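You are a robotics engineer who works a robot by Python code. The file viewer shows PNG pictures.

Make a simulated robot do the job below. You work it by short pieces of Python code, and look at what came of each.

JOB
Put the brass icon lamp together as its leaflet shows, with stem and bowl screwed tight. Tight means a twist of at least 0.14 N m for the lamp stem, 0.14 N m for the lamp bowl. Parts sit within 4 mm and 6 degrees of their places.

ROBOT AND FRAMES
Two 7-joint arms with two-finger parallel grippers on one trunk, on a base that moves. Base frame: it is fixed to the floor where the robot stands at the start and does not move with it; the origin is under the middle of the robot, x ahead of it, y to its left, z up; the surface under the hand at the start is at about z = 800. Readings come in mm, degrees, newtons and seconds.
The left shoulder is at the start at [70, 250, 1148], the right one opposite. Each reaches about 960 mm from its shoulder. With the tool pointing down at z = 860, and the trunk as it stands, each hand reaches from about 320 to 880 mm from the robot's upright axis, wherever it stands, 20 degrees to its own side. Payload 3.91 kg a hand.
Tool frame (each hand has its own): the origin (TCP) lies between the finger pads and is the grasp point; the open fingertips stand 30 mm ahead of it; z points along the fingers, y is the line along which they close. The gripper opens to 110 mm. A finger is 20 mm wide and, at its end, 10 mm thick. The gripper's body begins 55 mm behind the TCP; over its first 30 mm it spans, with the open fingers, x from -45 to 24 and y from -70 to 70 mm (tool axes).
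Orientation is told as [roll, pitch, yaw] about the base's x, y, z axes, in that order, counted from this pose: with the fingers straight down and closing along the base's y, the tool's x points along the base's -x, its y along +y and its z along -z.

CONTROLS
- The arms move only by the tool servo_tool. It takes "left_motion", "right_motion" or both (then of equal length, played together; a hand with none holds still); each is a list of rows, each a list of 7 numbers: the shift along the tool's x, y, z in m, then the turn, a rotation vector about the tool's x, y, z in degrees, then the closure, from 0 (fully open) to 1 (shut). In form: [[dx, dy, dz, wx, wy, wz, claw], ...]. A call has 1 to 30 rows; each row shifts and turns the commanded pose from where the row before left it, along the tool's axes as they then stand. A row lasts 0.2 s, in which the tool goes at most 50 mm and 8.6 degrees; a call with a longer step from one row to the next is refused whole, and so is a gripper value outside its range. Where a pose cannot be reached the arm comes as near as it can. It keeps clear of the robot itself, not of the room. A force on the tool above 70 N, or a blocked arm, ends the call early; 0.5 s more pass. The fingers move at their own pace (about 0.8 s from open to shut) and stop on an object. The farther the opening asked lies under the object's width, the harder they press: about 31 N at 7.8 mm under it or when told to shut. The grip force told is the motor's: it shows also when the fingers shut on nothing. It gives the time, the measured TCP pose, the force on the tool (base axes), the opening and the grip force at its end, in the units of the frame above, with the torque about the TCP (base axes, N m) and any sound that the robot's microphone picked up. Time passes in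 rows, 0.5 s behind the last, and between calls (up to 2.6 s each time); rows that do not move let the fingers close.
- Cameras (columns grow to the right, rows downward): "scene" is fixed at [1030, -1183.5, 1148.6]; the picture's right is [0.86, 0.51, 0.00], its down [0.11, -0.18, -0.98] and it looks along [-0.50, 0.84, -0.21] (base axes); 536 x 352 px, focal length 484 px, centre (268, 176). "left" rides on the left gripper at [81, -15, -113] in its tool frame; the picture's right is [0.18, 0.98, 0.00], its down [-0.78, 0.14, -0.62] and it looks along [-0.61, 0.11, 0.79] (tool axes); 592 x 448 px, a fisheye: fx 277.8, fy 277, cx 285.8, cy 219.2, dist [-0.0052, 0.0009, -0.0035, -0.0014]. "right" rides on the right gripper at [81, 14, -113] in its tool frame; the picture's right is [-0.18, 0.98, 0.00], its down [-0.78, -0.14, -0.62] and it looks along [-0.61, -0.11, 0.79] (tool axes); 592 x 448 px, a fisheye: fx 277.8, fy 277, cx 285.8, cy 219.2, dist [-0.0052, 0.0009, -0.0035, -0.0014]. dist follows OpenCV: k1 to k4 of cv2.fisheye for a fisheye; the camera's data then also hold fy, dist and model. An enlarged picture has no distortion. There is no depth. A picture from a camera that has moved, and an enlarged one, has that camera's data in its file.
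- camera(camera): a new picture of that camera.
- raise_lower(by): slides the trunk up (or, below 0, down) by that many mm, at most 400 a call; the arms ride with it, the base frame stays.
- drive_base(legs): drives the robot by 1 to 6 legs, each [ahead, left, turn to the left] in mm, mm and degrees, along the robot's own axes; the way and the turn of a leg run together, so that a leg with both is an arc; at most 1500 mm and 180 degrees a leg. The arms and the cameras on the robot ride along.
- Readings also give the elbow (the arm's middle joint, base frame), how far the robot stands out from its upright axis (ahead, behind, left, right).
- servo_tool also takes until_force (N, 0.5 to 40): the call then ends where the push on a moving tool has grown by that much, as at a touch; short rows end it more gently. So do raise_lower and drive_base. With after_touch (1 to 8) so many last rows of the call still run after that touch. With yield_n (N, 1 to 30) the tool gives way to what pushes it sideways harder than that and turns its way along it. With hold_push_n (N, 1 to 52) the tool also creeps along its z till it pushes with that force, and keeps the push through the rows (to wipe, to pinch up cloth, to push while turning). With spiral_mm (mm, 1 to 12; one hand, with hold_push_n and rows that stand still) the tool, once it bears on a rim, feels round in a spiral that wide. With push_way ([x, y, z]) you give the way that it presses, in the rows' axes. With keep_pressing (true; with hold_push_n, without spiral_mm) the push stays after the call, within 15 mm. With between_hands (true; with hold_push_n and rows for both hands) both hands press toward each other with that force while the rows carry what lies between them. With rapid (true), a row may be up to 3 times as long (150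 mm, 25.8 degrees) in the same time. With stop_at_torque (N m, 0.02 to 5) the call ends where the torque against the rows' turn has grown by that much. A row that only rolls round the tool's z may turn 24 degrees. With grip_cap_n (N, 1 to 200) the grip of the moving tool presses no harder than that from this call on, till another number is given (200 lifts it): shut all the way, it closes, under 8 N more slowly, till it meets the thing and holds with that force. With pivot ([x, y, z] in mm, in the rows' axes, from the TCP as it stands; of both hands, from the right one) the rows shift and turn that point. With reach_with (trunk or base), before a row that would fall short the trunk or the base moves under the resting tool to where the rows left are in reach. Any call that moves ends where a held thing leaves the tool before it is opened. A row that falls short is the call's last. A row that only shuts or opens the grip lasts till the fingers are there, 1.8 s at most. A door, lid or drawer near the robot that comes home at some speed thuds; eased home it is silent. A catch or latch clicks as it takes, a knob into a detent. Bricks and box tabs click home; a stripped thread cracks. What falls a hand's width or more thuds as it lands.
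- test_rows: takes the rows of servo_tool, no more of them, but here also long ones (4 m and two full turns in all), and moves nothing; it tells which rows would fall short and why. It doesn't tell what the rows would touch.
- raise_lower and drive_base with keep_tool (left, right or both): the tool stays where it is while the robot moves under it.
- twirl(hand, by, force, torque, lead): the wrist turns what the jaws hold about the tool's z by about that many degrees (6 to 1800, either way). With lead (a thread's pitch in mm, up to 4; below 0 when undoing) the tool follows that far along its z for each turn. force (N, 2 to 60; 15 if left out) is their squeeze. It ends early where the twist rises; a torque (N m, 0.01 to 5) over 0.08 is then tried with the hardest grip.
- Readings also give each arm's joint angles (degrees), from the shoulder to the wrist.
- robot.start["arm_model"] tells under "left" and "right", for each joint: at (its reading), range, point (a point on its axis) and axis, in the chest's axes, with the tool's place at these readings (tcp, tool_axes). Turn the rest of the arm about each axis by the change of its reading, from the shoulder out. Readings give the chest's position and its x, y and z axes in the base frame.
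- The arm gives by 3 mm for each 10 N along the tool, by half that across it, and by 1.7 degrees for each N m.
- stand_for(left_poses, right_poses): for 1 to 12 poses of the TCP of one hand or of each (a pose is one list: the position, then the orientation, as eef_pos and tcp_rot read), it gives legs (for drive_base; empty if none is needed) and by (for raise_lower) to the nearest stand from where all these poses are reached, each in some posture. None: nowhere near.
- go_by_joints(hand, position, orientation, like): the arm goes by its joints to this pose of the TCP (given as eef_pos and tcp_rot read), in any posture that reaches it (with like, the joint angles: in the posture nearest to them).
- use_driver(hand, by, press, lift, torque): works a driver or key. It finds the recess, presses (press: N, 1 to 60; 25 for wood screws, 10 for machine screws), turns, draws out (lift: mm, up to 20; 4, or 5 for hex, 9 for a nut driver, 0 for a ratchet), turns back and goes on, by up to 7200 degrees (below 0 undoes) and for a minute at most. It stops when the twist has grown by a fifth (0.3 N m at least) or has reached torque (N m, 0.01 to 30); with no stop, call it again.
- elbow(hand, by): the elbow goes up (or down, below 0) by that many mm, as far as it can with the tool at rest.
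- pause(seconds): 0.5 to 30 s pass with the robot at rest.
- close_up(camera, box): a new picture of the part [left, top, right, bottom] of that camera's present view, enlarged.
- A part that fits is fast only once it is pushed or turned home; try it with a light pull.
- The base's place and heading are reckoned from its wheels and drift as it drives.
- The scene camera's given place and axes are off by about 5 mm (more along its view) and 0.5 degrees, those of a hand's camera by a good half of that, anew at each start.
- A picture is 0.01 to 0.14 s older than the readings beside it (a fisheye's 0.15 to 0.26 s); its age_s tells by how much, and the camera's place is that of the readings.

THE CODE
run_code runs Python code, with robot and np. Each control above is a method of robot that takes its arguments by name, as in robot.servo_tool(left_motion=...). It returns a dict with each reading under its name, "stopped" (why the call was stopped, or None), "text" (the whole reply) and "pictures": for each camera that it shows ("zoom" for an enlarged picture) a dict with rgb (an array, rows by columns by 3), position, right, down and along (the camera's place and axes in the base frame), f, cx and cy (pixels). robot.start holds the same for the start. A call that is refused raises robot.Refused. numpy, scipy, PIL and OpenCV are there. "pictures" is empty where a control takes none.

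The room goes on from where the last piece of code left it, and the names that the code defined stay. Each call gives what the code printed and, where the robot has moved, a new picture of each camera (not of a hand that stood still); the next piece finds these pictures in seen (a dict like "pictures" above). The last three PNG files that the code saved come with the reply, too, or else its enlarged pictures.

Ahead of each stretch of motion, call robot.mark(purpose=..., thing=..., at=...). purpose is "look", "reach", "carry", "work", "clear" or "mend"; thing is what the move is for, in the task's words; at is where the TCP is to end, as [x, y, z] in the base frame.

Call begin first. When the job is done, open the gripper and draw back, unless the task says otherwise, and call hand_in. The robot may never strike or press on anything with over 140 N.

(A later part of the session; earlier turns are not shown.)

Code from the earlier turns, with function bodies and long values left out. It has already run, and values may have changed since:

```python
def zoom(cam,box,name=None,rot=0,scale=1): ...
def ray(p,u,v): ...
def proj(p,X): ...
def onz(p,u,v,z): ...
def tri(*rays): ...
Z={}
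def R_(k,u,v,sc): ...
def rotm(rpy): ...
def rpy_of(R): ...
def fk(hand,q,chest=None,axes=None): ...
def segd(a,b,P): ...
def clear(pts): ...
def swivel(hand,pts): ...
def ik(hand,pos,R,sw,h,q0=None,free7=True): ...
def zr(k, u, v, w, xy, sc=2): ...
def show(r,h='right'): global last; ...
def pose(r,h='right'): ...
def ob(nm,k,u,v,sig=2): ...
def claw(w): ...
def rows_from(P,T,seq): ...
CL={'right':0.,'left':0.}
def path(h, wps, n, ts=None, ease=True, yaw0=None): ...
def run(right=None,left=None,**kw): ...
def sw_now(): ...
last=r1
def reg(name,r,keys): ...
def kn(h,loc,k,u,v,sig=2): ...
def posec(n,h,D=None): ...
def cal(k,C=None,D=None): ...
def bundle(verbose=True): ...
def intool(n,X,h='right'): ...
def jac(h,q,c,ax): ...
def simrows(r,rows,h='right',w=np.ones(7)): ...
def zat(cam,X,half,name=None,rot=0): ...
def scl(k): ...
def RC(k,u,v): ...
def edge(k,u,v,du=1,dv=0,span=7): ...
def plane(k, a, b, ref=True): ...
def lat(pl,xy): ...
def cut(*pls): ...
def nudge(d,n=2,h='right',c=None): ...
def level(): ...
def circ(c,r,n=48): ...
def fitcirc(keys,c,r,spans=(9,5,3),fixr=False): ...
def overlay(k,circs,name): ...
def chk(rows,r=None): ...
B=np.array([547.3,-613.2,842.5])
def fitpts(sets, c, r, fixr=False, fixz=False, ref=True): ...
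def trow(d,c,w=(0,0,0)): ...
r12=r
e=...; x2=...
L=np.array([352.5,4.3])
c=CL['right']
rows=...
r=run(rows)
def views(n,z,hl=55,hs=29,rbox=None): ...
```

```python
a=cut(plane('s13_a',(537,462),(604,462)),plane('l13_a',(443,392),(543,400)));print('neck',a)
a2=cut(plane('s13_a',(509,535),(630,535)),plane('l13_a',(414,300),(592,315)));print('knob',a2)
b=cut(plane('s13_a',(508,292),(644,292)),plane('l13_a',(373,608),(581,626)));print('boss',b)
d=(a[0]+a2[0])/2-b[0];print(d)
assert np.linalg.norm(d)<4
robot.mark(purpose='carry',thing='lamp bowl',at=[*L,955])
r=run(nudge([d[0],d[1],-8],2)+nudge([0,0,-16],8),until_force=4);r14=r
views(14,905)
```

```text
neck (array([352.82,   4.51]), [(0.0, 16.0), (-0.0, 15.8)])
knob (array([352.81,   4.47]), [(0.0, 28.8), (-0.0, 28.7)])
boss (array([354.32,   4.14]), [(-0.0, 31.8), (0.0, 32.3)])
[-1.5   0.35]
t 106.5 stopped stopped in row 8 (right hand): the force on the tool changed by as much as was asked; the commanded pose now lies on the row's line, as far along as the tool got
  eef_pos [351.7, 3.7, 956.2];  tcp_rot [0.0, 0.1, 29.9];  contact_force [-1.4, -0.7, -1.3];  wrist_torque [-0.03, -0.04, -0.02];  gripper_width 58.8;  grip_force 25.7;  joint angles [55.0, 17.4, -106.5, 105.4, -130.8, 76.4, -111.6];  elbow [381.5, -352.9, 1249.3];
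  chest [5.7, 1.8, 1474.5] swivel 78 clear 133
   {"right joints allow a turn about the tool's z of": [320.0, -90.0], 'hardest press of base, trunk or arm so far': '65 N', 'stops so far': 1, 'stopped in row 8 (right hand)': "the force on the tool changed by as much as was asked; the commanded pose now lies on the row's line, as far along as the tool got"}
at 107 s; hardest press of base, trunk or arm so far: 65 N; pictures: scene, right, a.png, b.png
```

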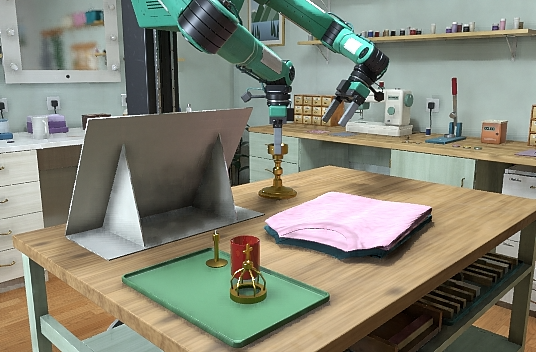

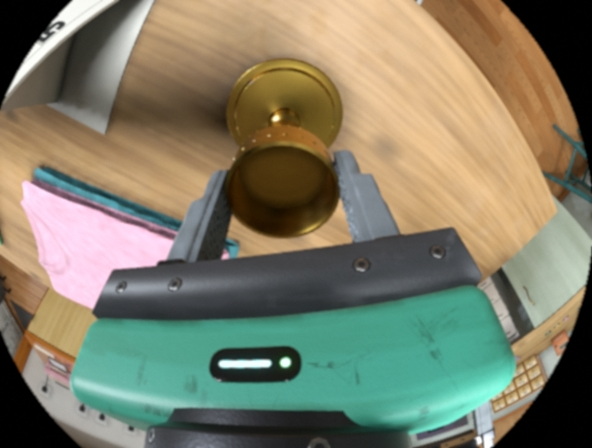

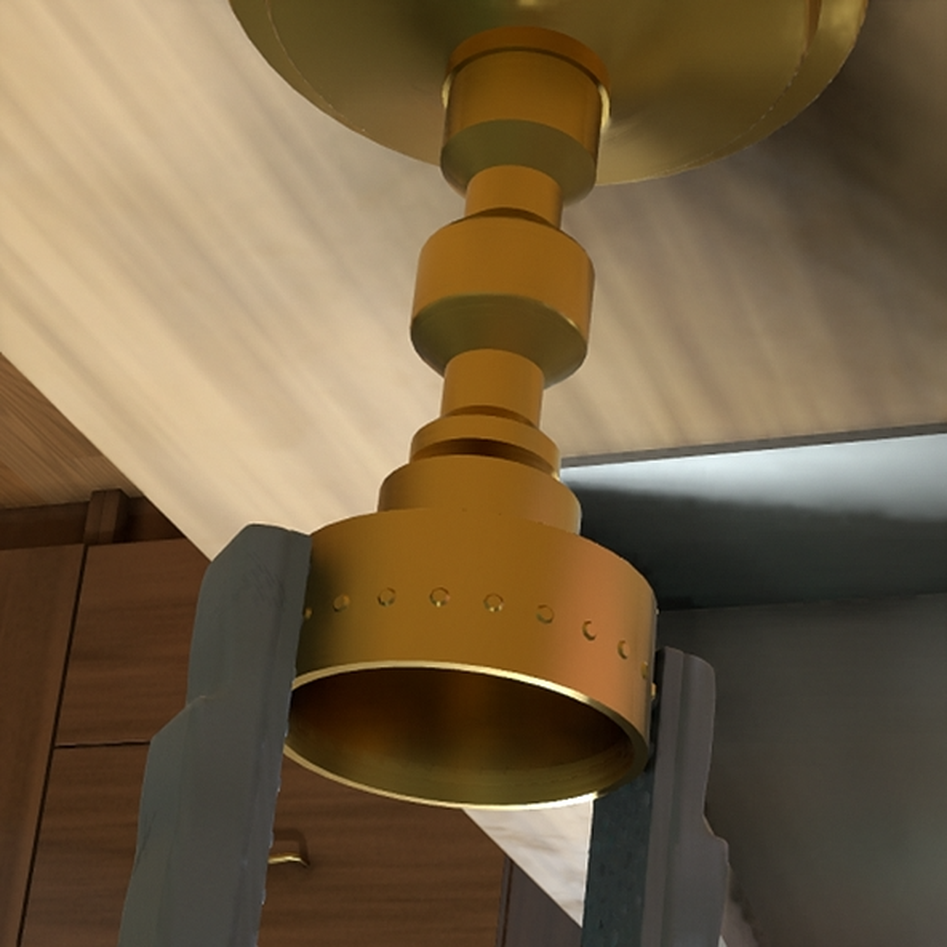

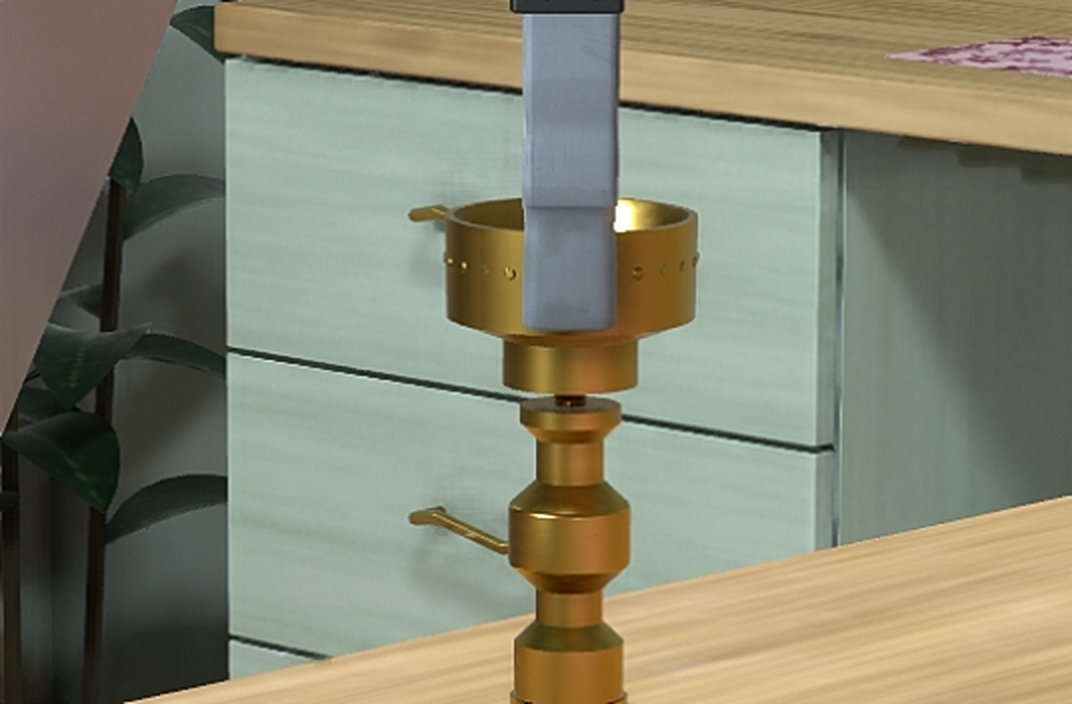

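```python
c=CL['right']
rows=[trow((0,0,.5),c),trow((0,0,0),c)]+[trow((0,0,0),c,(0,0,a)) for a in [10]+[20]*13+[10]]
assert chk(rows)>100
o=simrows(last,rows);print(fk('right',o[-1][0],last['chest position'])[0][3])
robot.mark(purpose='work',thing='lamp bowl',at=[*L,951])
r=run(rows,hold_push_n=5,stop_at_torque=0.15);r15=r
views(15,905)
```

```text
step 0.5 20.0 [(78, 133), (78, 133), (75, 129), (70, 123), (65, 118), (60, 114), (55, 112), (50, 109), (45, 114), (39, 119), (33, 126), (27, 134), (20, 144), (13, 154), (6, 165), (-1, 175), (-5, 181)] [  -3.   -2.  -39.  105. -184.  104.  109.]
[  66.04 -219.6  1075.32]
t 110.3 stopped None
  eef_pos [353.1, 5.1, 954.9];  tcp_rot [-0.1, 0.1, 109.8];  contact_force [-1.8, -0.8, 2.9];  wrist_torque [0.01, -0.04, 0.03];  gripper_width 58.8;  grip_force 25.7;  joint angles [10.6, 10.4, -55.8, 105.1, -165.3, 102.1, 128.7];  elbow [152.5, -306.2, 1085.7];
  chest [3.8, 0.7, 1474.1] swivel 20 clear 144
   {"right joints allow a turn about the tool's z of": [40.0, -360.0], 'hardest press of base, trunk or arm so far': '65 N', 'stops so far': 1}
at 110 s; hardest press of base, trunk or arm so far: 65 N; pictures: scene, right, a.png, b.png
```

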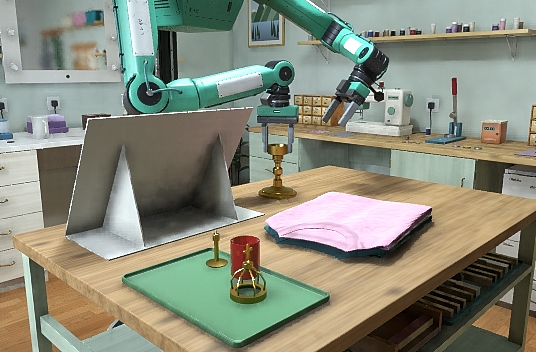

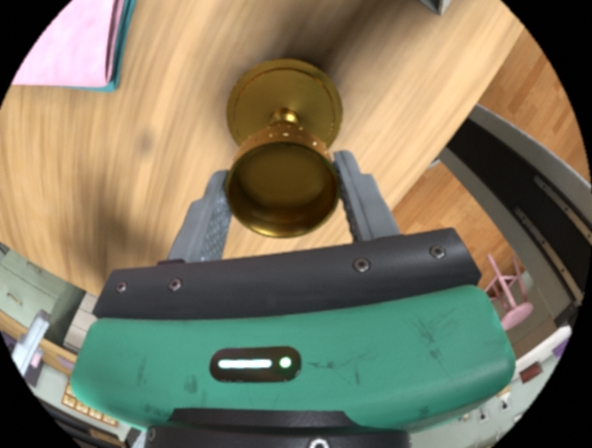

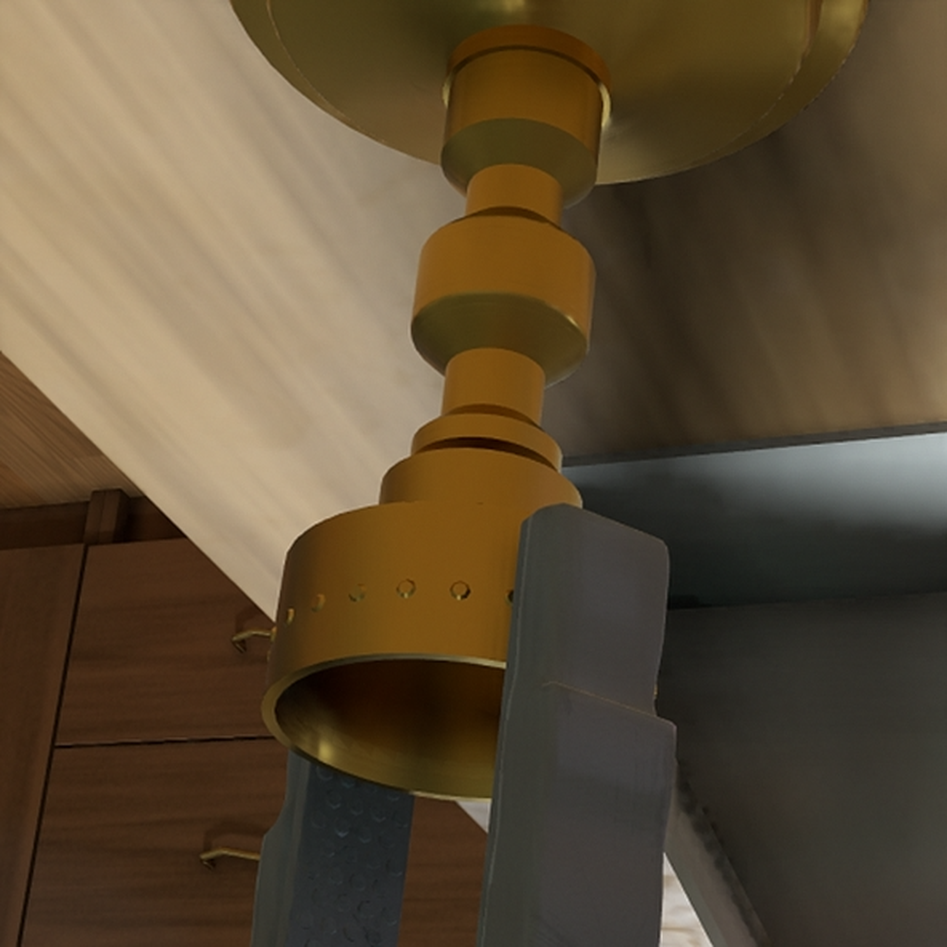

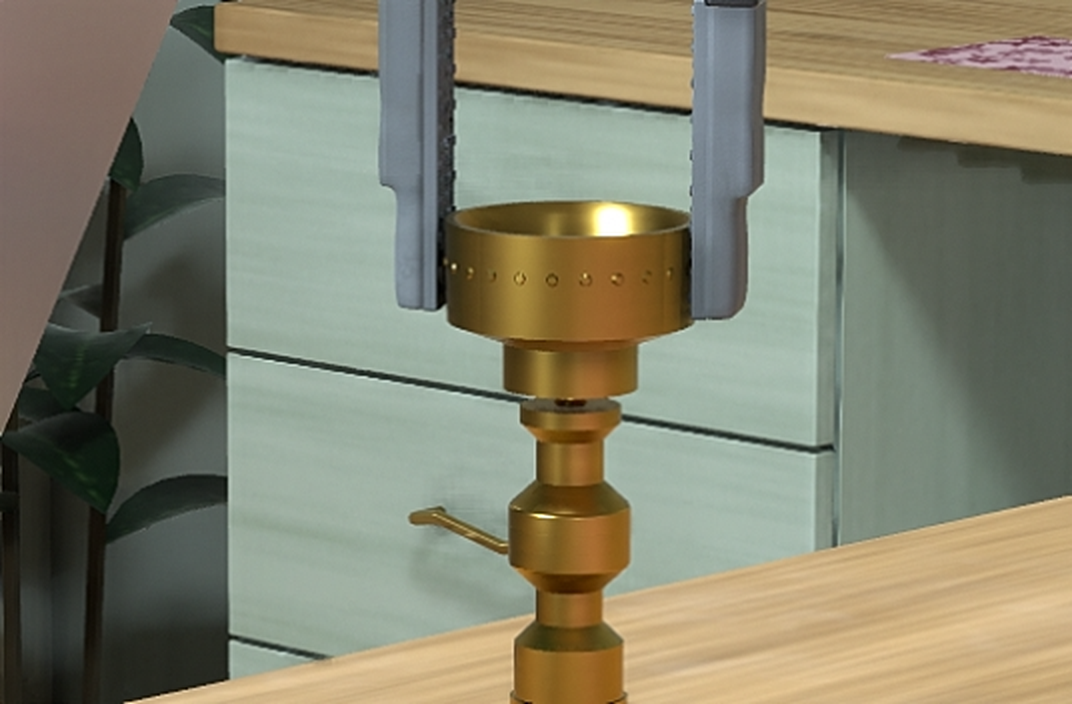

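```python
c=claw(50);op=claw(70)
def back(a): 
    return [trow((0,0,0),op)]+[trow((0,0,0),op,(0,0,-x)) for x in [12]+[(a-24)/12]*12+[12]]+[trow((0,0,0),c)]
def fwd(a):
    return [trow((0,0,0),c,(0,0,x)) for x in [10]+[(a-20)/13]*13+[10]]
robot.mark(purpose='work',thing='lamp bowl',at=[*L,950])
for i in range(4):
    if min(a[2] for a in simrows(last,back(290)+fwd(290)))<90: print('too near');break
    r=run(back(290))
    if r['stopped'] or abs(r['right_gripper_width']-58.8)>1.5: break
    r=run(fwd(290),hold_push_n=3,stop_at_torque=0.1)
    if r['stopped']: break
r16=last
views(16,905)
```

```text
t 115.3 stopped None
  eef_pos [353.0, 5.4, 954.4];  tcp_rot [0.0, -0.1, 40.0];  contact_force [-0.6, -1.9, 0.7];  wrist_torque [-0.01, 0.01, 0.02];  gripper_width 58.8;  grip_force 25.5;  joint angles [74.1, 7.5, -128.9, 105.3, -120.9, 57.4, -107.2];  elbow [449.2, -285.6, 1357.1];
  chest [5.4, 0.9, 1474.1] swivel 105 clear 174
   {"right joints allow a turn about the tool's z of": [330.0, -80.0], 'hardest press of base, trunk or arm so far': '65 N', 'stops so far': 1}
t 118.9 stopped None
  eef_pos [353.4, 3.5, 952.4];  tcp_rot [0.0, 0.1, 109.5];  contact_force [-0.3, 0.2, 2.8];  wrist_torque [0.08, -0.02, 0.02];  gripper_width 58.8;  grip_force 24.9;  joint angles [17.2, 14.2, -63.7, 104.9, -158.2, 99.3, 136.7];  elbow [194.4, -331.0, 1104.0];
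  chest [3.9, 1.3, 1475.7] swivel 30 clear 131
   {"right joints allow a turn about the tool's z of": [40.0, -360.0], 'hardest press of base, trunk or arm so far': '65 N', 'stops so far': 1}
t 123.0 stopped None
  eef_pos [353.0, 3.3, 952.2];  tcp_rot [0.0, -0.2, 40.0];  contact_force [2.2, -1.4, 0.4];  wrist_torque [0.04, 0.02, 0.02];  gripper_width 58.9;  grip_force 28.4;  joint angles [73.2, 8.0, -128.1, 105.3, -121.6, 58.4, -107.5];  elbow [444.7, -288.8, 1349.3];
  chest [5.7, 0.9, 1474.0] swivel 104 clear 171
   {"right joints allow a turn about the tool's z of": [330.0, -80.0], 'hardest press of base, trunk or arm so far': '65 N', 'stops so far': 1}
t 126.7 stopped None
  eef_pos [352.8, 4.2, 951.6];  tcp_rot [0.0, -0.3, 109.8];  contact_force [1.3, 0.9, 2.5];  wrist_torque [0.04, -0.04, -0.01];  gripper_width 58.9;  grip_force 28.3;  joint angles [16.1, 13.9, -62.5, 104.9, -159.1, 99.3, 135.3];  elbow [187.6, -328.9, 1105.0];
  chest [4.4, 1.5, 1474.5] swivel 28 clear 131
   {"right joints allow a turn about the tool's z of": [40.0, -360.0], 'hardest press of base, trunk or arm so far': '65 N', 'stops so far': 1}
t 130.8 stopped None
  eef_pos [352.5, 4.3, 951.5];  tcp_rot [-0.1, -0.1, 40.2];  contact_force [1.9, -2.9, 0.0];  wrist_torque [0.07, 0.03, 0.04];  gripper_width 58.9;  grip_force 28.3;  joint angles [73.9, 7.3, -129.1, 105.1, -121.2, 57.2, -107.1];  elbow [449.7, -283.9, 1351.2];
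  chest [5.7, 0.4, 1473.7] swivel 105 clear 172
   {"right joints allow a turn about the tool's z of": [330.0, -80.0], 'hardest press of base, trunk or arm so far': '65 N', 'stops so far': 1}
t 134.3 stopped None
  eef_pos [353.1, 2.8, 950.4];  tcp_rot [0.1, 0.0, 109.9];  contact_force [1.0, -1.7, 2.4];  wrist_torque [-0.07, -0.04, 0.05];  gripper_width 58.9;  grip_force 27.9;  joint angles [16.8, 14.1, -63.5, 104.7, -158.5, 99.1, 136.0];  elbow [192.9, -331.9, 1101.1];
  chest [3.7, 0.3, 1474.4] swivel 29 clear 131
   {"right joints allow a turn about the tool's z of": [40.0, -360.0], 'hardest press of base, trunk or arm so far': '65 N', 'stops so far': 1}
t 138.6 stopped None
  eef_pos [352.9, 4.5, 950.4];  tcp_rot [-0.1, -0.3, 40.2];  contact_force [2.7, -1.6, -0.1];  wrist_torque [0.01, 0.01, 0.03];  gripper_width 58.8;  grip_force 27.8;  joint angles [73.0, 7.7, -128.4, 104.7, -121.6, 58.0, -107.8];  elbow [443.2, -287.1, 1346.2];
  chest [6.0, 1.1, 1475.5] swivel 104 clear 171
   {"right joints allow a turn about the tool's z of": [330.0, -80.0], 'hardest press of base, trunk or arm so far': '65 N', 'stops so far': 1}
t 142.3 stopped stopped in row 15 (right hand): the torque grew by the amount asked; the commanded pose is now the measured one
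  eef_pos [352.4, 4.7, 948.9];  tcp_rot [0.0, 0.2, 121.6];  contact_force [-0.2, -1.6, 0.9];  wrist_torque [-0.02, -0.06, -0.11];  gripper_width 58.8;  grip_force 27.6;  joint angles [18.6, 14.8, -65.7, 104.4, -157.1, 98.1, 126.2];  elbow [203.6, -333.9, 1106.4];
  chest [4.3, 0.2, 1475.1] swivel 32 clear 127
   {"right joints allow a turn about the tool's z of": [50.0, -350.0], 'hardest press of base, trunk or arm so far': '65 N', 'stops so far': 1, 'stopped in row 15 (right hand)': 'the torque grew by the amount asked; the commanded pose is now the measured one'}
at 142 s; hardest press of base, trunk or arm so far: 65 N; pictures: scene, right, a.png, b.png
```

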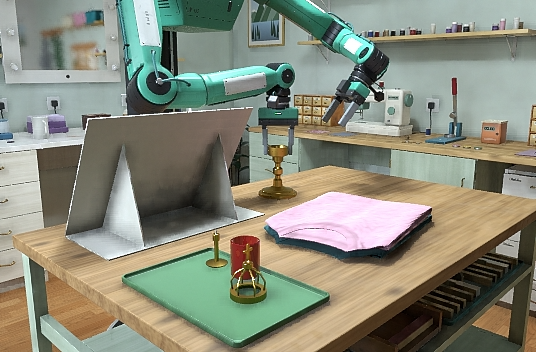

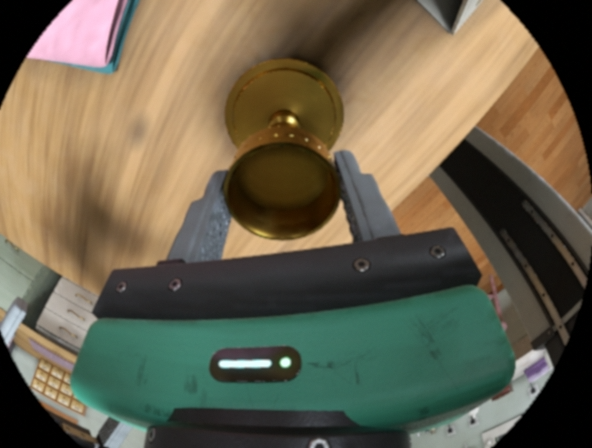

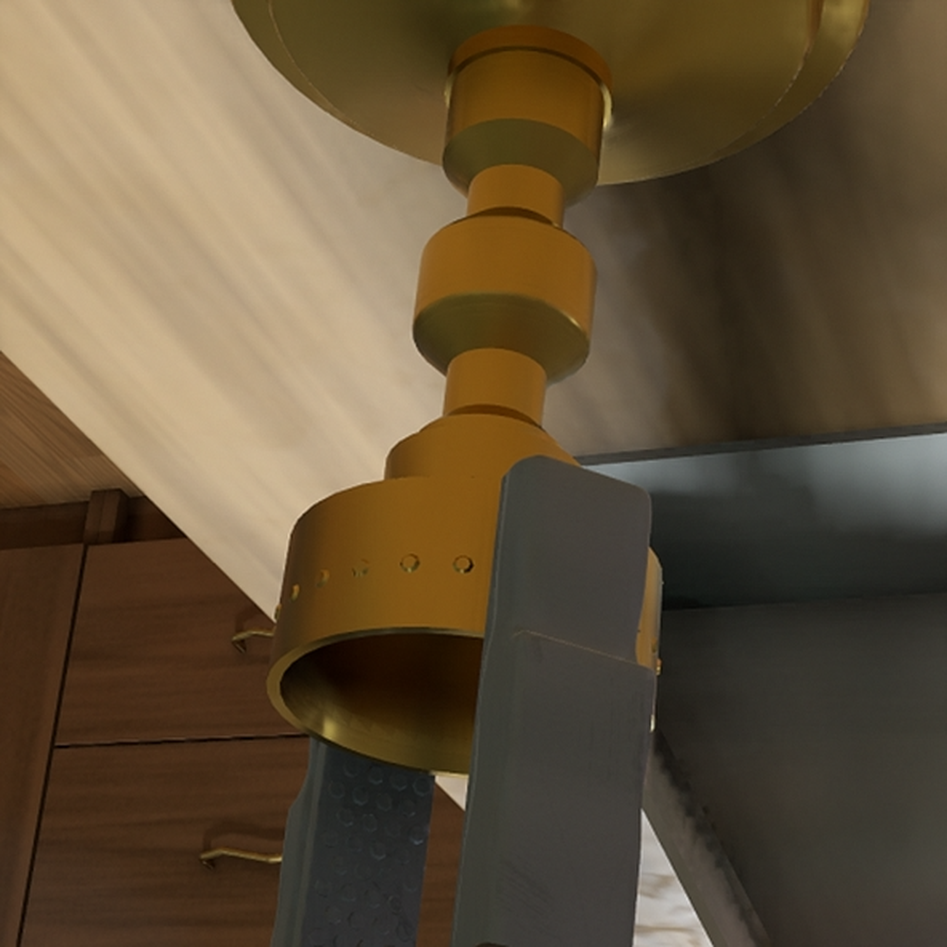

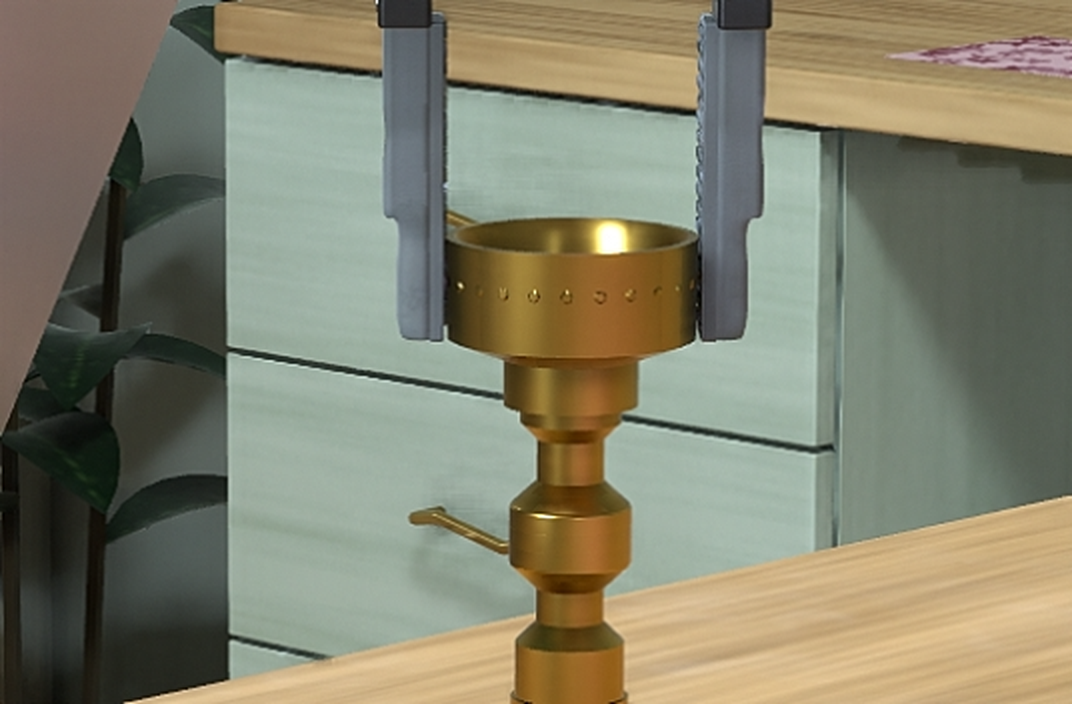

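```python
robot.mark(purpose='work',thing='lamp bowl',at=[*L,949])
r=run([trow((0,0,0),c)]*2+[trow((0,0,0),c,(0,0,1.0))]*14,hold_push_n=12,stop_at_torque=0.3)
```

```text
t 146.6 stopped None
  eef_pos [352.2, 5.1, 948.5];  tcp_rot [-0.4, 0.1, 108.3];  contact_force [0.5, -2.2, 11.2];  wrist_torque [-0.02, 0.01, 0.25];  gripper_width 58.8;  grip_force 27.7;  joint angles [15.5, 13.4, -62.2, 104.4, -160.3, 98.9, 136.2];  elbow [182.2, -327.4, 1098.7];
  chest [3.4, 0.8, 1473.6] swivel 27 clear 133
   {"right joints allow a turn about the tool's z of": [40.0, -360.0], 'hardest press of base, trunk or arm so far': '65 N', 'stops so far': 1}
at 147 s; hardest press of base, trunk or arm so far: 65 N; pictures: scene, right
```

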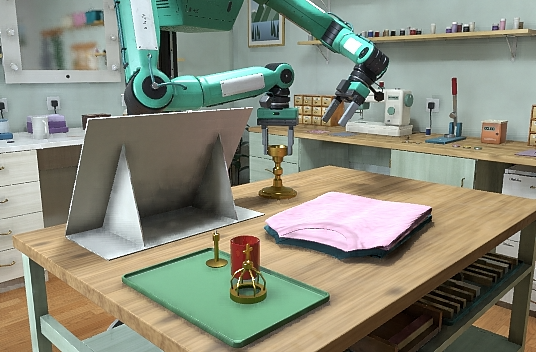

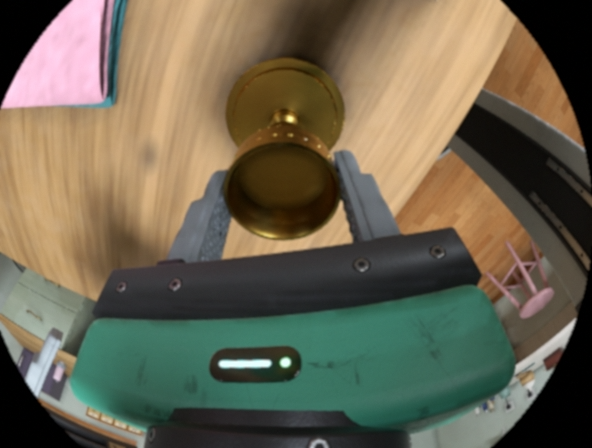

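```python
G=np.array([590.2,-521.3,865.]);op=claw(74)
CL['right']=op
rows=[trow((0,0,-2),op)]
p2=path('right',[[352.5,5,1000,0,0,-238,op],[375,-5,1045,0,0,-218,op],[520,-100,1060,0,0,-168,op],[590,-320,1030,0,0,-118,claw(72)],[G[0],G[1]+15,965,0,0,-68,claw(70)],[G[0],G[1],908,0,0,-60,claw(70)]],29,ts=[.1,.2,.43,.66,.89,1],yaw0=-252)
rows=[trow((0,0,0),op)]+p2
m=chk(rows);t=robot.test_rows(right_motion=rows)['text'];print(t)
if m>95 and t.startswith('every'):
    robot.mark(purpose='reach',thing='red glass',at=[G[0],G[1],873])
    r=run(rows);r17=r
    Z['s17_a']=zat('scene',G+[0,0,0],30,'a.png');Z['r17_a']=zoom('right',[190,75,380,265],'b.png',0,1.6)
    Z['l17_a']=zat('left',np.r_[L,905],55,'c.png')
    reg('17',r17,['s17_a','r17_a','l17_a'])
```

```text
step 41.8 9.3 [(27, 133), (28, 134), (29, 135), (30, 138), (32, 137), (35, 127), (38, 116), (41, 111), (44, 110), (48, 116), (52, 127), (55, 141), (59, 155), (61, 168), (65, 180), (68, 193), (71, 203), (74, 210), (77, 215), (80, 218), (82, 220), (85, 220), (88, 219), (90, 216), (91, 211), (92, 205), (93, 196), (93, 186), (94, 177), (94, 172)] [  45.   50.  -72.   57. -105.   60. -113.]
every row is in reach
Traceback (most recent call last):
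  File "code40", line 10, in <module>
    r=run(rows);r17=r
  File "code16", line 28, in run
    r=robot.servo_tool(**a,**kw)
Refused: row 21 steps farther than a row can; nothing moved
at 147 s; hardest press of base, trunk or arm so far: 65 N; pictures: scene
```

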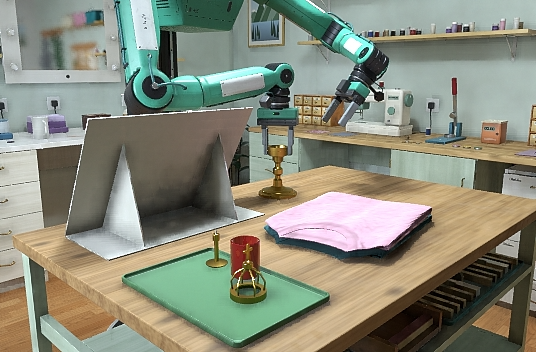

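```python
def ok(rows,m=95):
    A=np.array(rows);cl=chk(rows);t=robot.test_rows(right_motion=rows)['text'];print(t)
    return cl>m and t.startswith('every') and np.linalg.norm(A[:,:3],axis=1).max()<.05 and np.linalg.norm(A[:,3:6],axis=1).max()<8.6
p2=path('right',[[352.5,5,1005,0,0,-238,op],[375,-5,1055,0,0,-218,op],[520,-100,1070,0,0,-171,op],[590,-320,1035,0,0,-126,claw(72)],[G[0],G[1]+15,965,0,0,-85,claw(70)],[G[0],G[1],908,0,0,-75,claw(70)]],29,ts=[.1,.2,.43,.66,.89,1],yaw0=-252)
rows=[trow((0,0,0),op)]+p2
if ok(rows):
    robot.mark(purpose='reach',thing='red glass',at=[G[0],G[1],873])
    r=run(rows);r17=r
    Z['s17_a']=zat('scene',G+[0,0,0],30,'a.png');Z['r17_a']=zoom('right',[190,75,380,265],'b.png',0,1.6)
    Z['l17_a']=zat('left',np.r_[L,905],55,'c.png')
    reg('17',r17,['s17_a','r17_a','l17_a'])
```

```text
step 41.9 7.8 [(27, 133), (28, 134), (29, 136), (30, 139), (32, 137), (34, 125), (37, 115), (40, 110), (44, 110), (48, 116), (51, 127), (55, 141), (58, 154), (60, 167), (63, 179), (67, 191), (70, 202), (73, 209), (76, 214), (78, 217), (81, 218), (83, 218), (86, 216), (88, 213), (89, 208), (90, 201), (91, 193), (91, 182), (92, 173), (92, 169)] [  44.   49.  -70.   57. -106.   61.  -98.]
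every row is in reach
t 154.0 stopped None
  eef_pos [584.6, -524.0, 903.4];  tcp_rot [-0.5, -0.1, -75.5];  contact_force [0.1, 0.1, 0.6];  wrist_torque [0.01, 0.02, -0.01];  gripper_width 70.7;  grip_force 0.0;  joint angles [50.9, 50.8, -84.9, 57.8, -98.0, 55.8, -96.2];  elbow [277.2, -547.0, 1306.5];
  chest [6.1, -0.8, 1475.0] swivel 103 clear 185
   {"right joints allow a turn about the tool's z of": [270.0, -70.0], 'hardest press of base, trunk or arm so far': '65 N', 'stops so far': 1}
at 154 s; hardest press of base, trunk or arm so far: 65 N; pictures: scene, right, a.png, b.png, c.png
```

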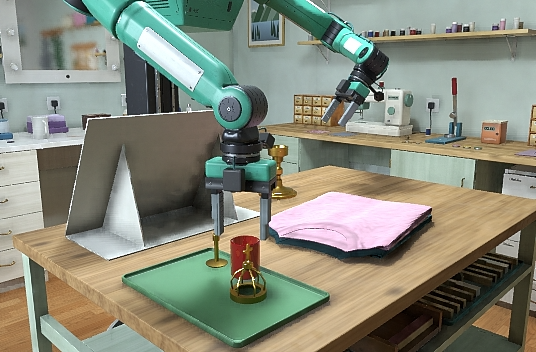

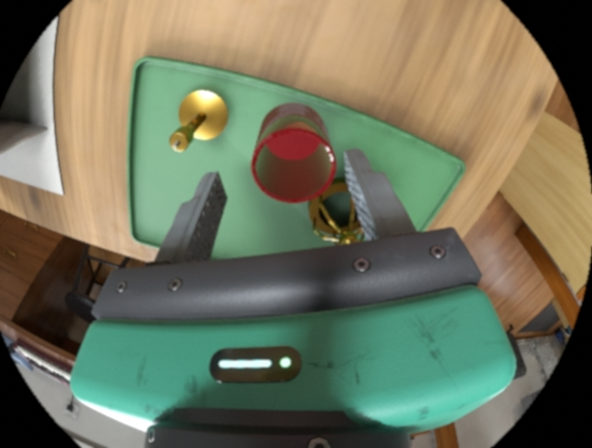

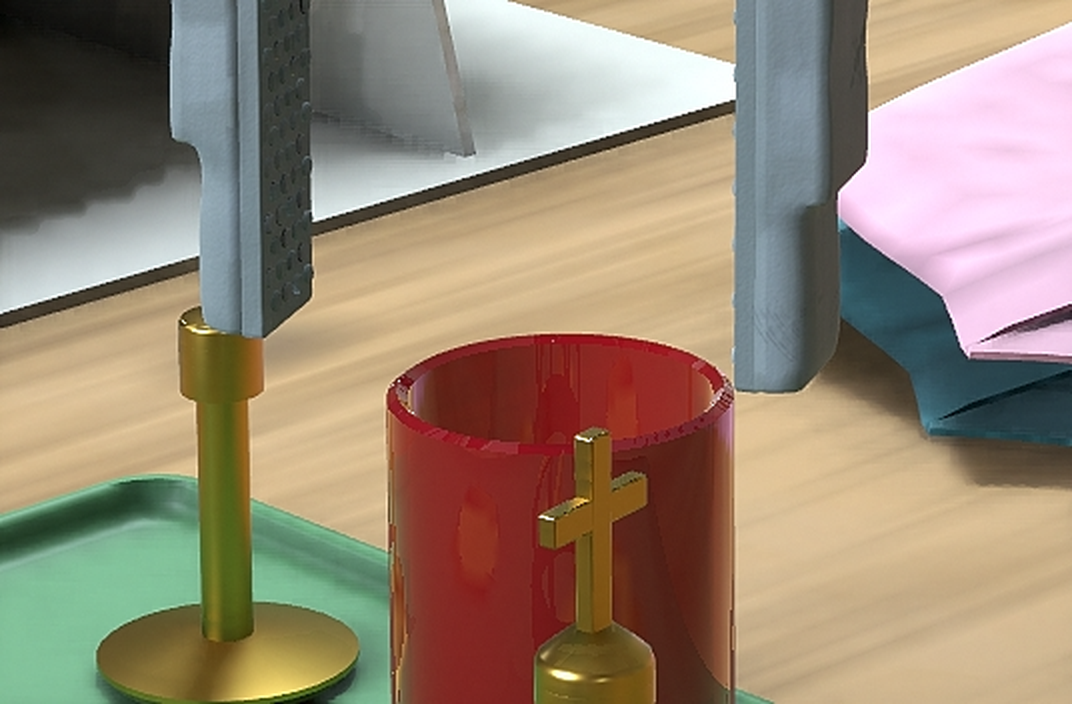

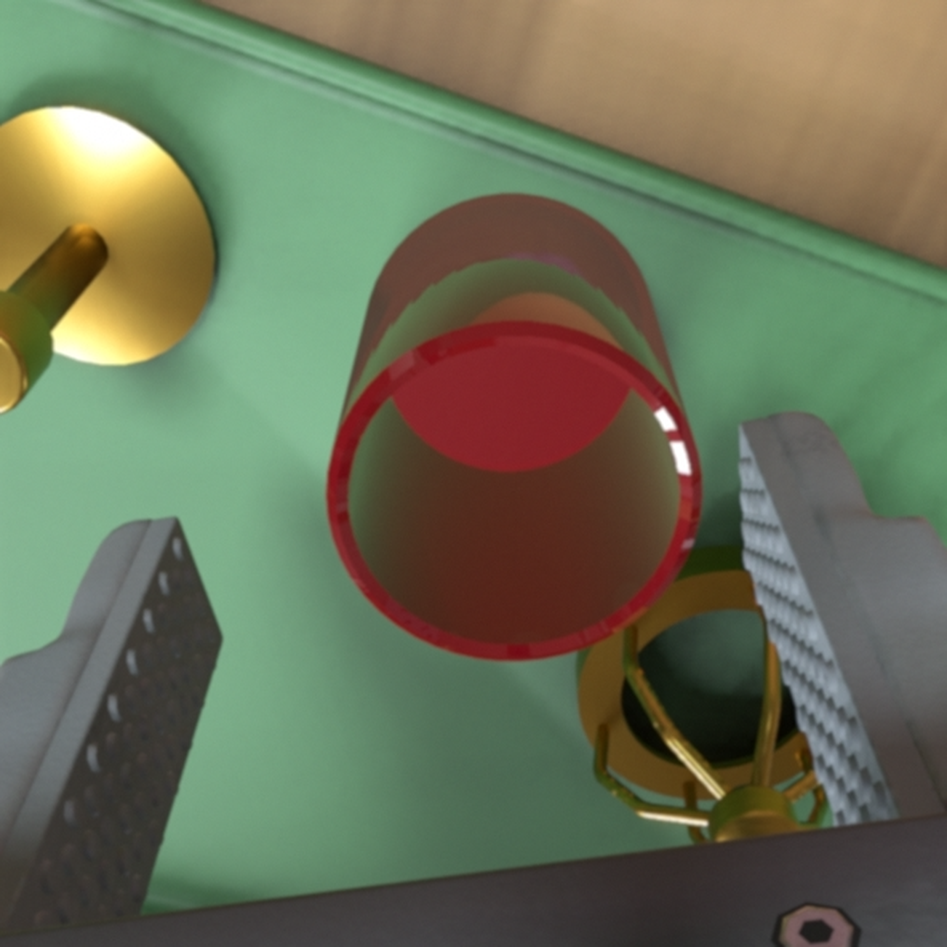

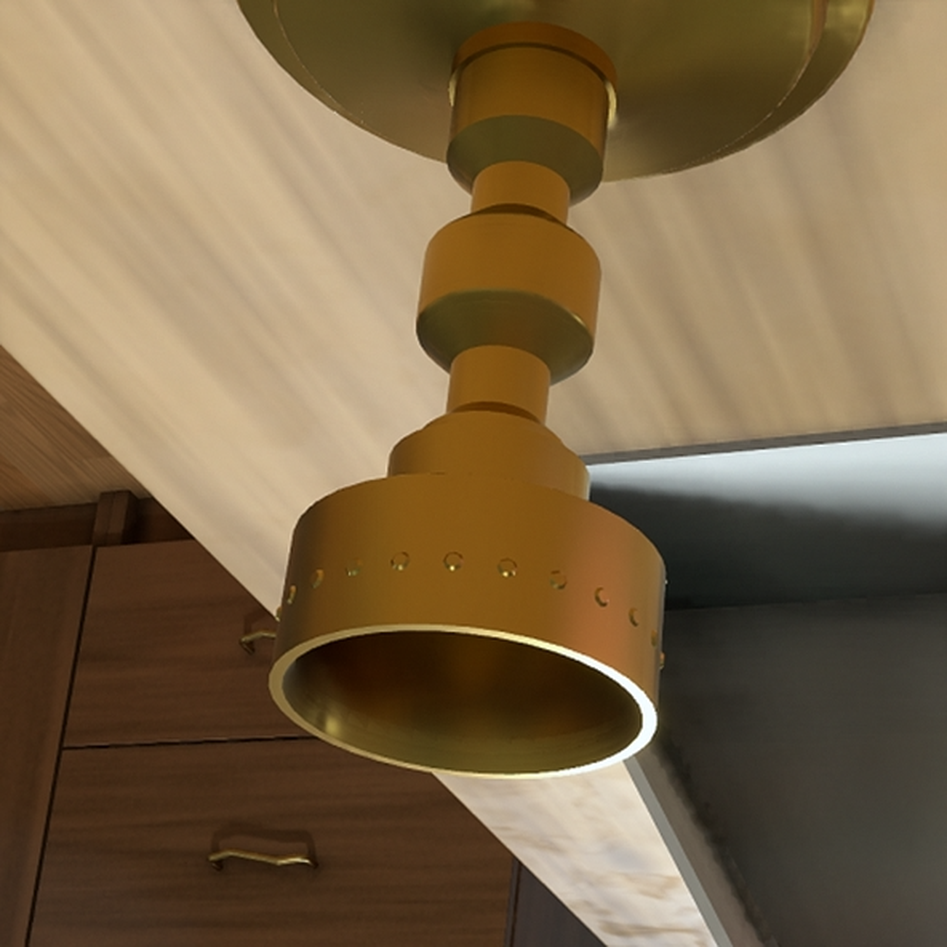

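```python
pg=[(328,490),(515,321),(702,492),(515,660),(383,371),(647,372),(647,611),(383,610)]
x,e=fitpts([('r17_a',pg)],G,25.3,fixr=True);d1=intool('17',x[:3]);print(x,e,d1)
x,e=fitpts([('r17_a',pg)],G,25.3,fixz=True);print(x,e,intool('17',x[:3]))
P,T=pose(r17)
print([(proj(cal('s17_a'),P+T@np.array(l))*2).round() for l in ([-9.65,-35.8,30],[9.65,-35.8,30],[-9.65,35.8,30])],'seen (263,338) (313,297) (737,390)')
d=(d1+intool('17',G))/2;print(d,intool('17',G))
assert np.linalg.norm(d1-intool('17',G))<3
lv=level();dz=d[2]-7
robot.mark(purpose='reach',thing='red glass',at=[G[0],G[1],872])
Q=P+T@d+[0,0,7];U=rotm([0,0,-75.5])
seq=[(P+(Q-P)*[.5,.5,.12],rotm([-.25,-.05,-75.5]),claw(70)),(P+(Q-P)*[1,1,.42],U,claw(69)),(P+(Q-P)*[1,1,.78],U,claw(66)),(Q,U,claw(62)),(Q,U,claw(57)),(Q,U,claw(40))]
r=run(rows_from(P,T,seq),grip_cap_n=12);r18=r
Z['s18_a']=zat('scene',G+[0,0,-20],32,'a.png');Z['r18_a']=zoom('right',[205,120,365,280],'b.png',0,1.6);Z['r18_b']=zoom('right',[120,70,240,190],'c.png',0,1.6)
reg('18',r18,['s18_a','r18_a','r18_b'])
```

```text
[ 590.85 -523.54  865.35   25.3 ] 0.08311426241811355 [-1.05  6.5  37.99]
[ 590.87 -523.72  865.     25.36] 0.08331383045252645 [-1.24  6.48 38.35]
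[array([[265., 332.]]), array([[313., 292.]]), array([[731., 385.]])] seen (263,338) (313,297) (737,390)
[ 0.11  6.46 38.17] [ 1.28  6.43 38.34]
t 156.4 stopped None
  eef_pos [592.0, -521.7, 871.9];  tcp_rot [0.1, 0.2, -75.5];  contact_force [0.0, -0.3, 1.5];  wrist_torque [0.0, 0.05, -0.01];  gripper_width 49.7;  grip_force 12.5;  joint angles [49.1, 46.4, -84.2, 50.2, -96.6, 53.3, -100.0];  elbow [289.9, -528.5, 1282.2];
  chest [6.3, -0.6, 1475.0] swivel 103 clear 169
   {'left_mean force': [-0.32, -0.04, 0.09], 'right_mean force': [-0.09, 0.24, 0.85], "right joints allow a turn about the tool's z of": [270.0, -70.0], 'hardest press of base, trunk or arm so far': '65 N', 'stops so far': 1}
at 156 s; hardest press of base, trunk or arm so far: 65 N; pictures: scene, right, a.png, b.png, c.png
```

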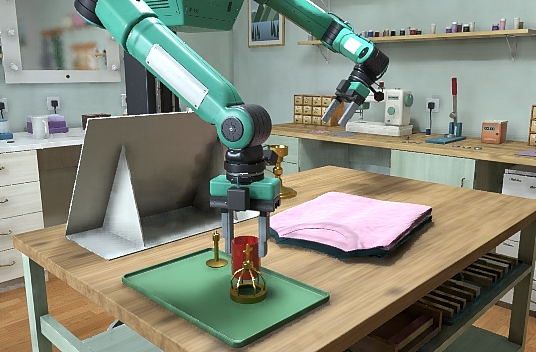

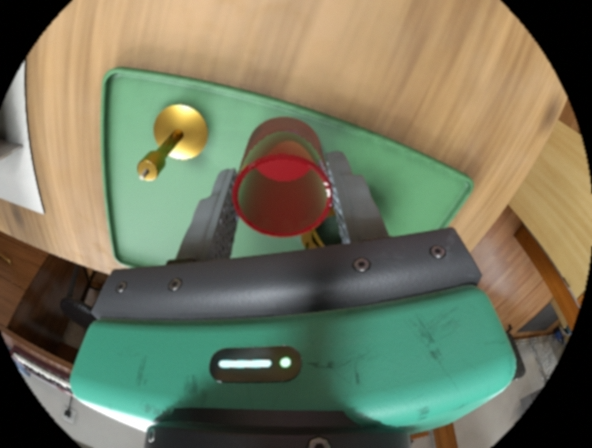

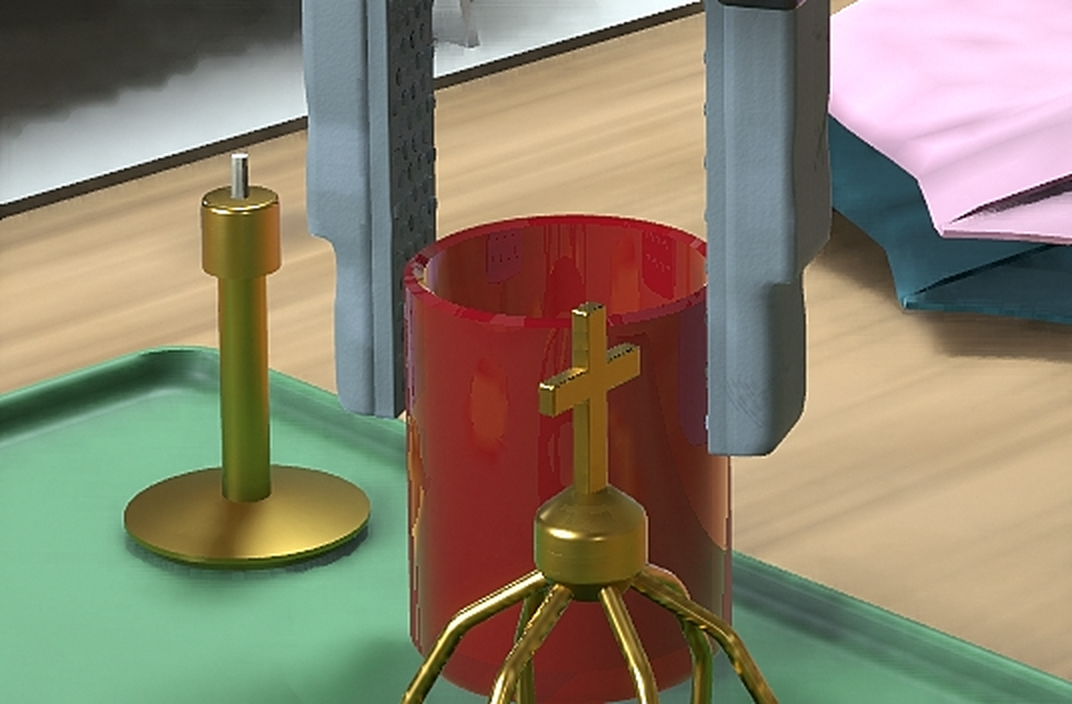

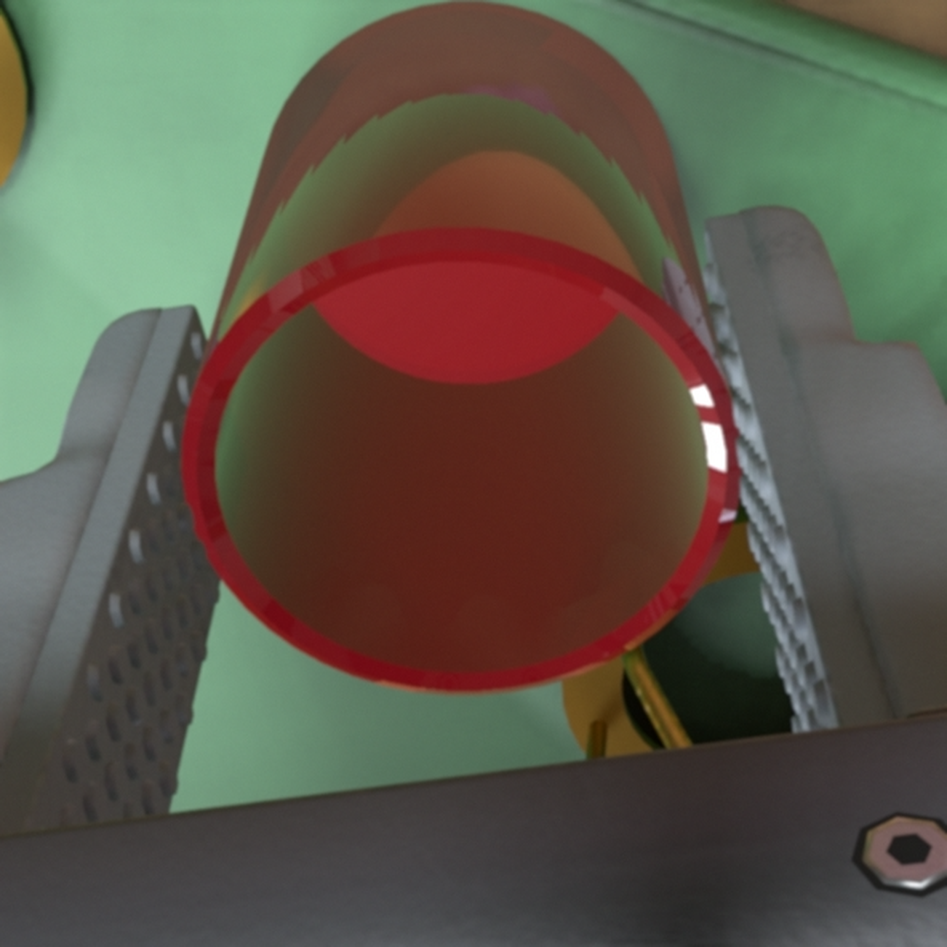

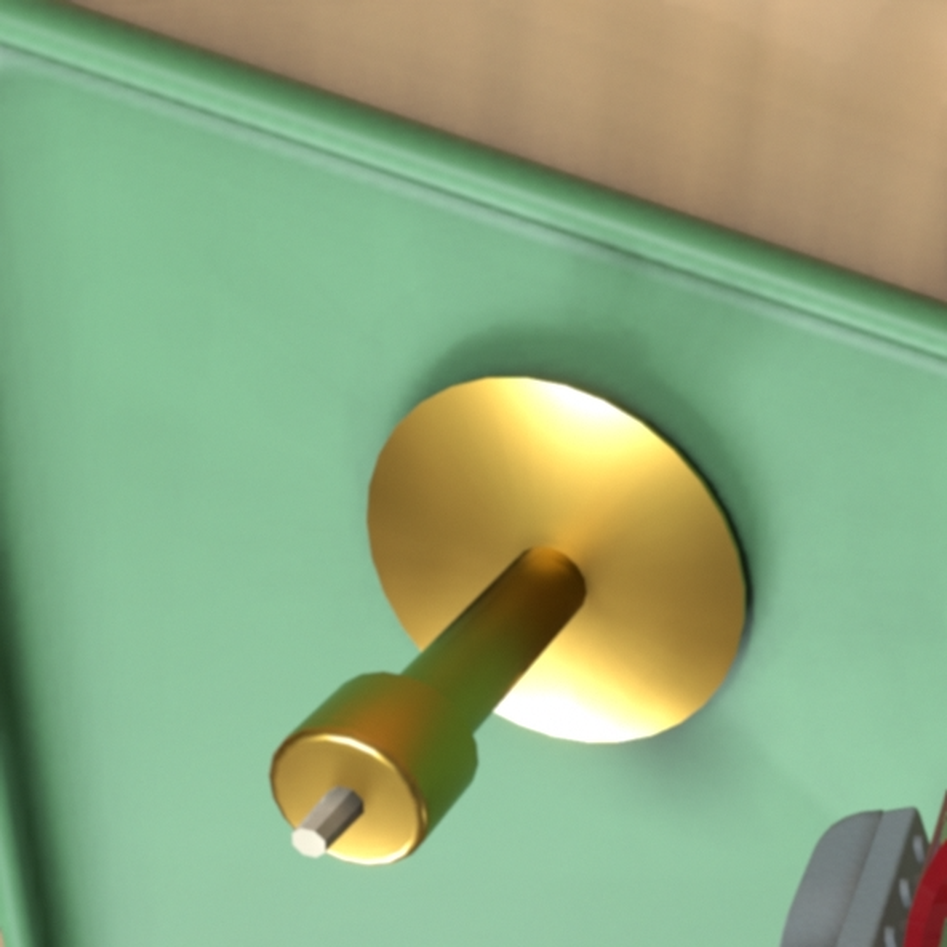

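```python
c=CL['right'];L=np.array([352.8,4.4])
rows=path('right',[[592,-521.7,935,0,0,-75,c],[592,-490,995,0,0,-75,c],[575,-300,1055,0,0,-75,c],[505,-100,1070,0,0,-75,c],[L[0]+15,L[1]-5,1055,0,0,-75,c],[*L,1025,0,0,-75,c]],27,ts=[.12,.22,.45,.68,.91,1])
if ok(rows):
    robot.mark(purpose='carry',thing='red glass',at=[*L,988])
    r=run(rows);r19=r
    views(19,955)
```

```text
step 40.1 0.2 [(103, 173), (102, 181), (102, 194), (102, 207), (101, 221), (99, 235), (98, 244), (97, 250), (95, 255), (93, 258), (92, 259), (90, 259), (88, 257), (87, 254), (85, 248), (83, 239), (81, 232), (80, 226), (78, 220), (77, 212), (75, 205), (73, 198), (72, 193), (71, 188), (70, 179), (70, 171), (70, 167)] [  53.   19.  -96.  113. -130.   88.   -8.]
every row is in reach
t 162.8 stopped None
  eef_pos [352.4, 5.0, 1021.6];  tcp_rot [0.1, -0.2, -74.9];  contact_force [-0.5, 0.7, -1.3];  wrist_torque [0.01, -0.03, 0.03];  gripper_width 49.7;  grip_force 12.0;  joint angles [52.5, 19.2, -96.1, 112.7, -130.0, 87.9, -8.8];  elbow [373.0, -362.8, 1239.3];
  chest [5.9, 0.8, 1474.8] swivel 69 clear 164
   {"right joints allow a turn about the tool's z of": [210.0, -190.0], 'hardest press of base, trunk or arm so far': '65 N', 'stops so far': 1}
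at 163 s; hardest press of base, trunk or arm so far: 65 N; pictures: scene, right, a.png, b.png
```

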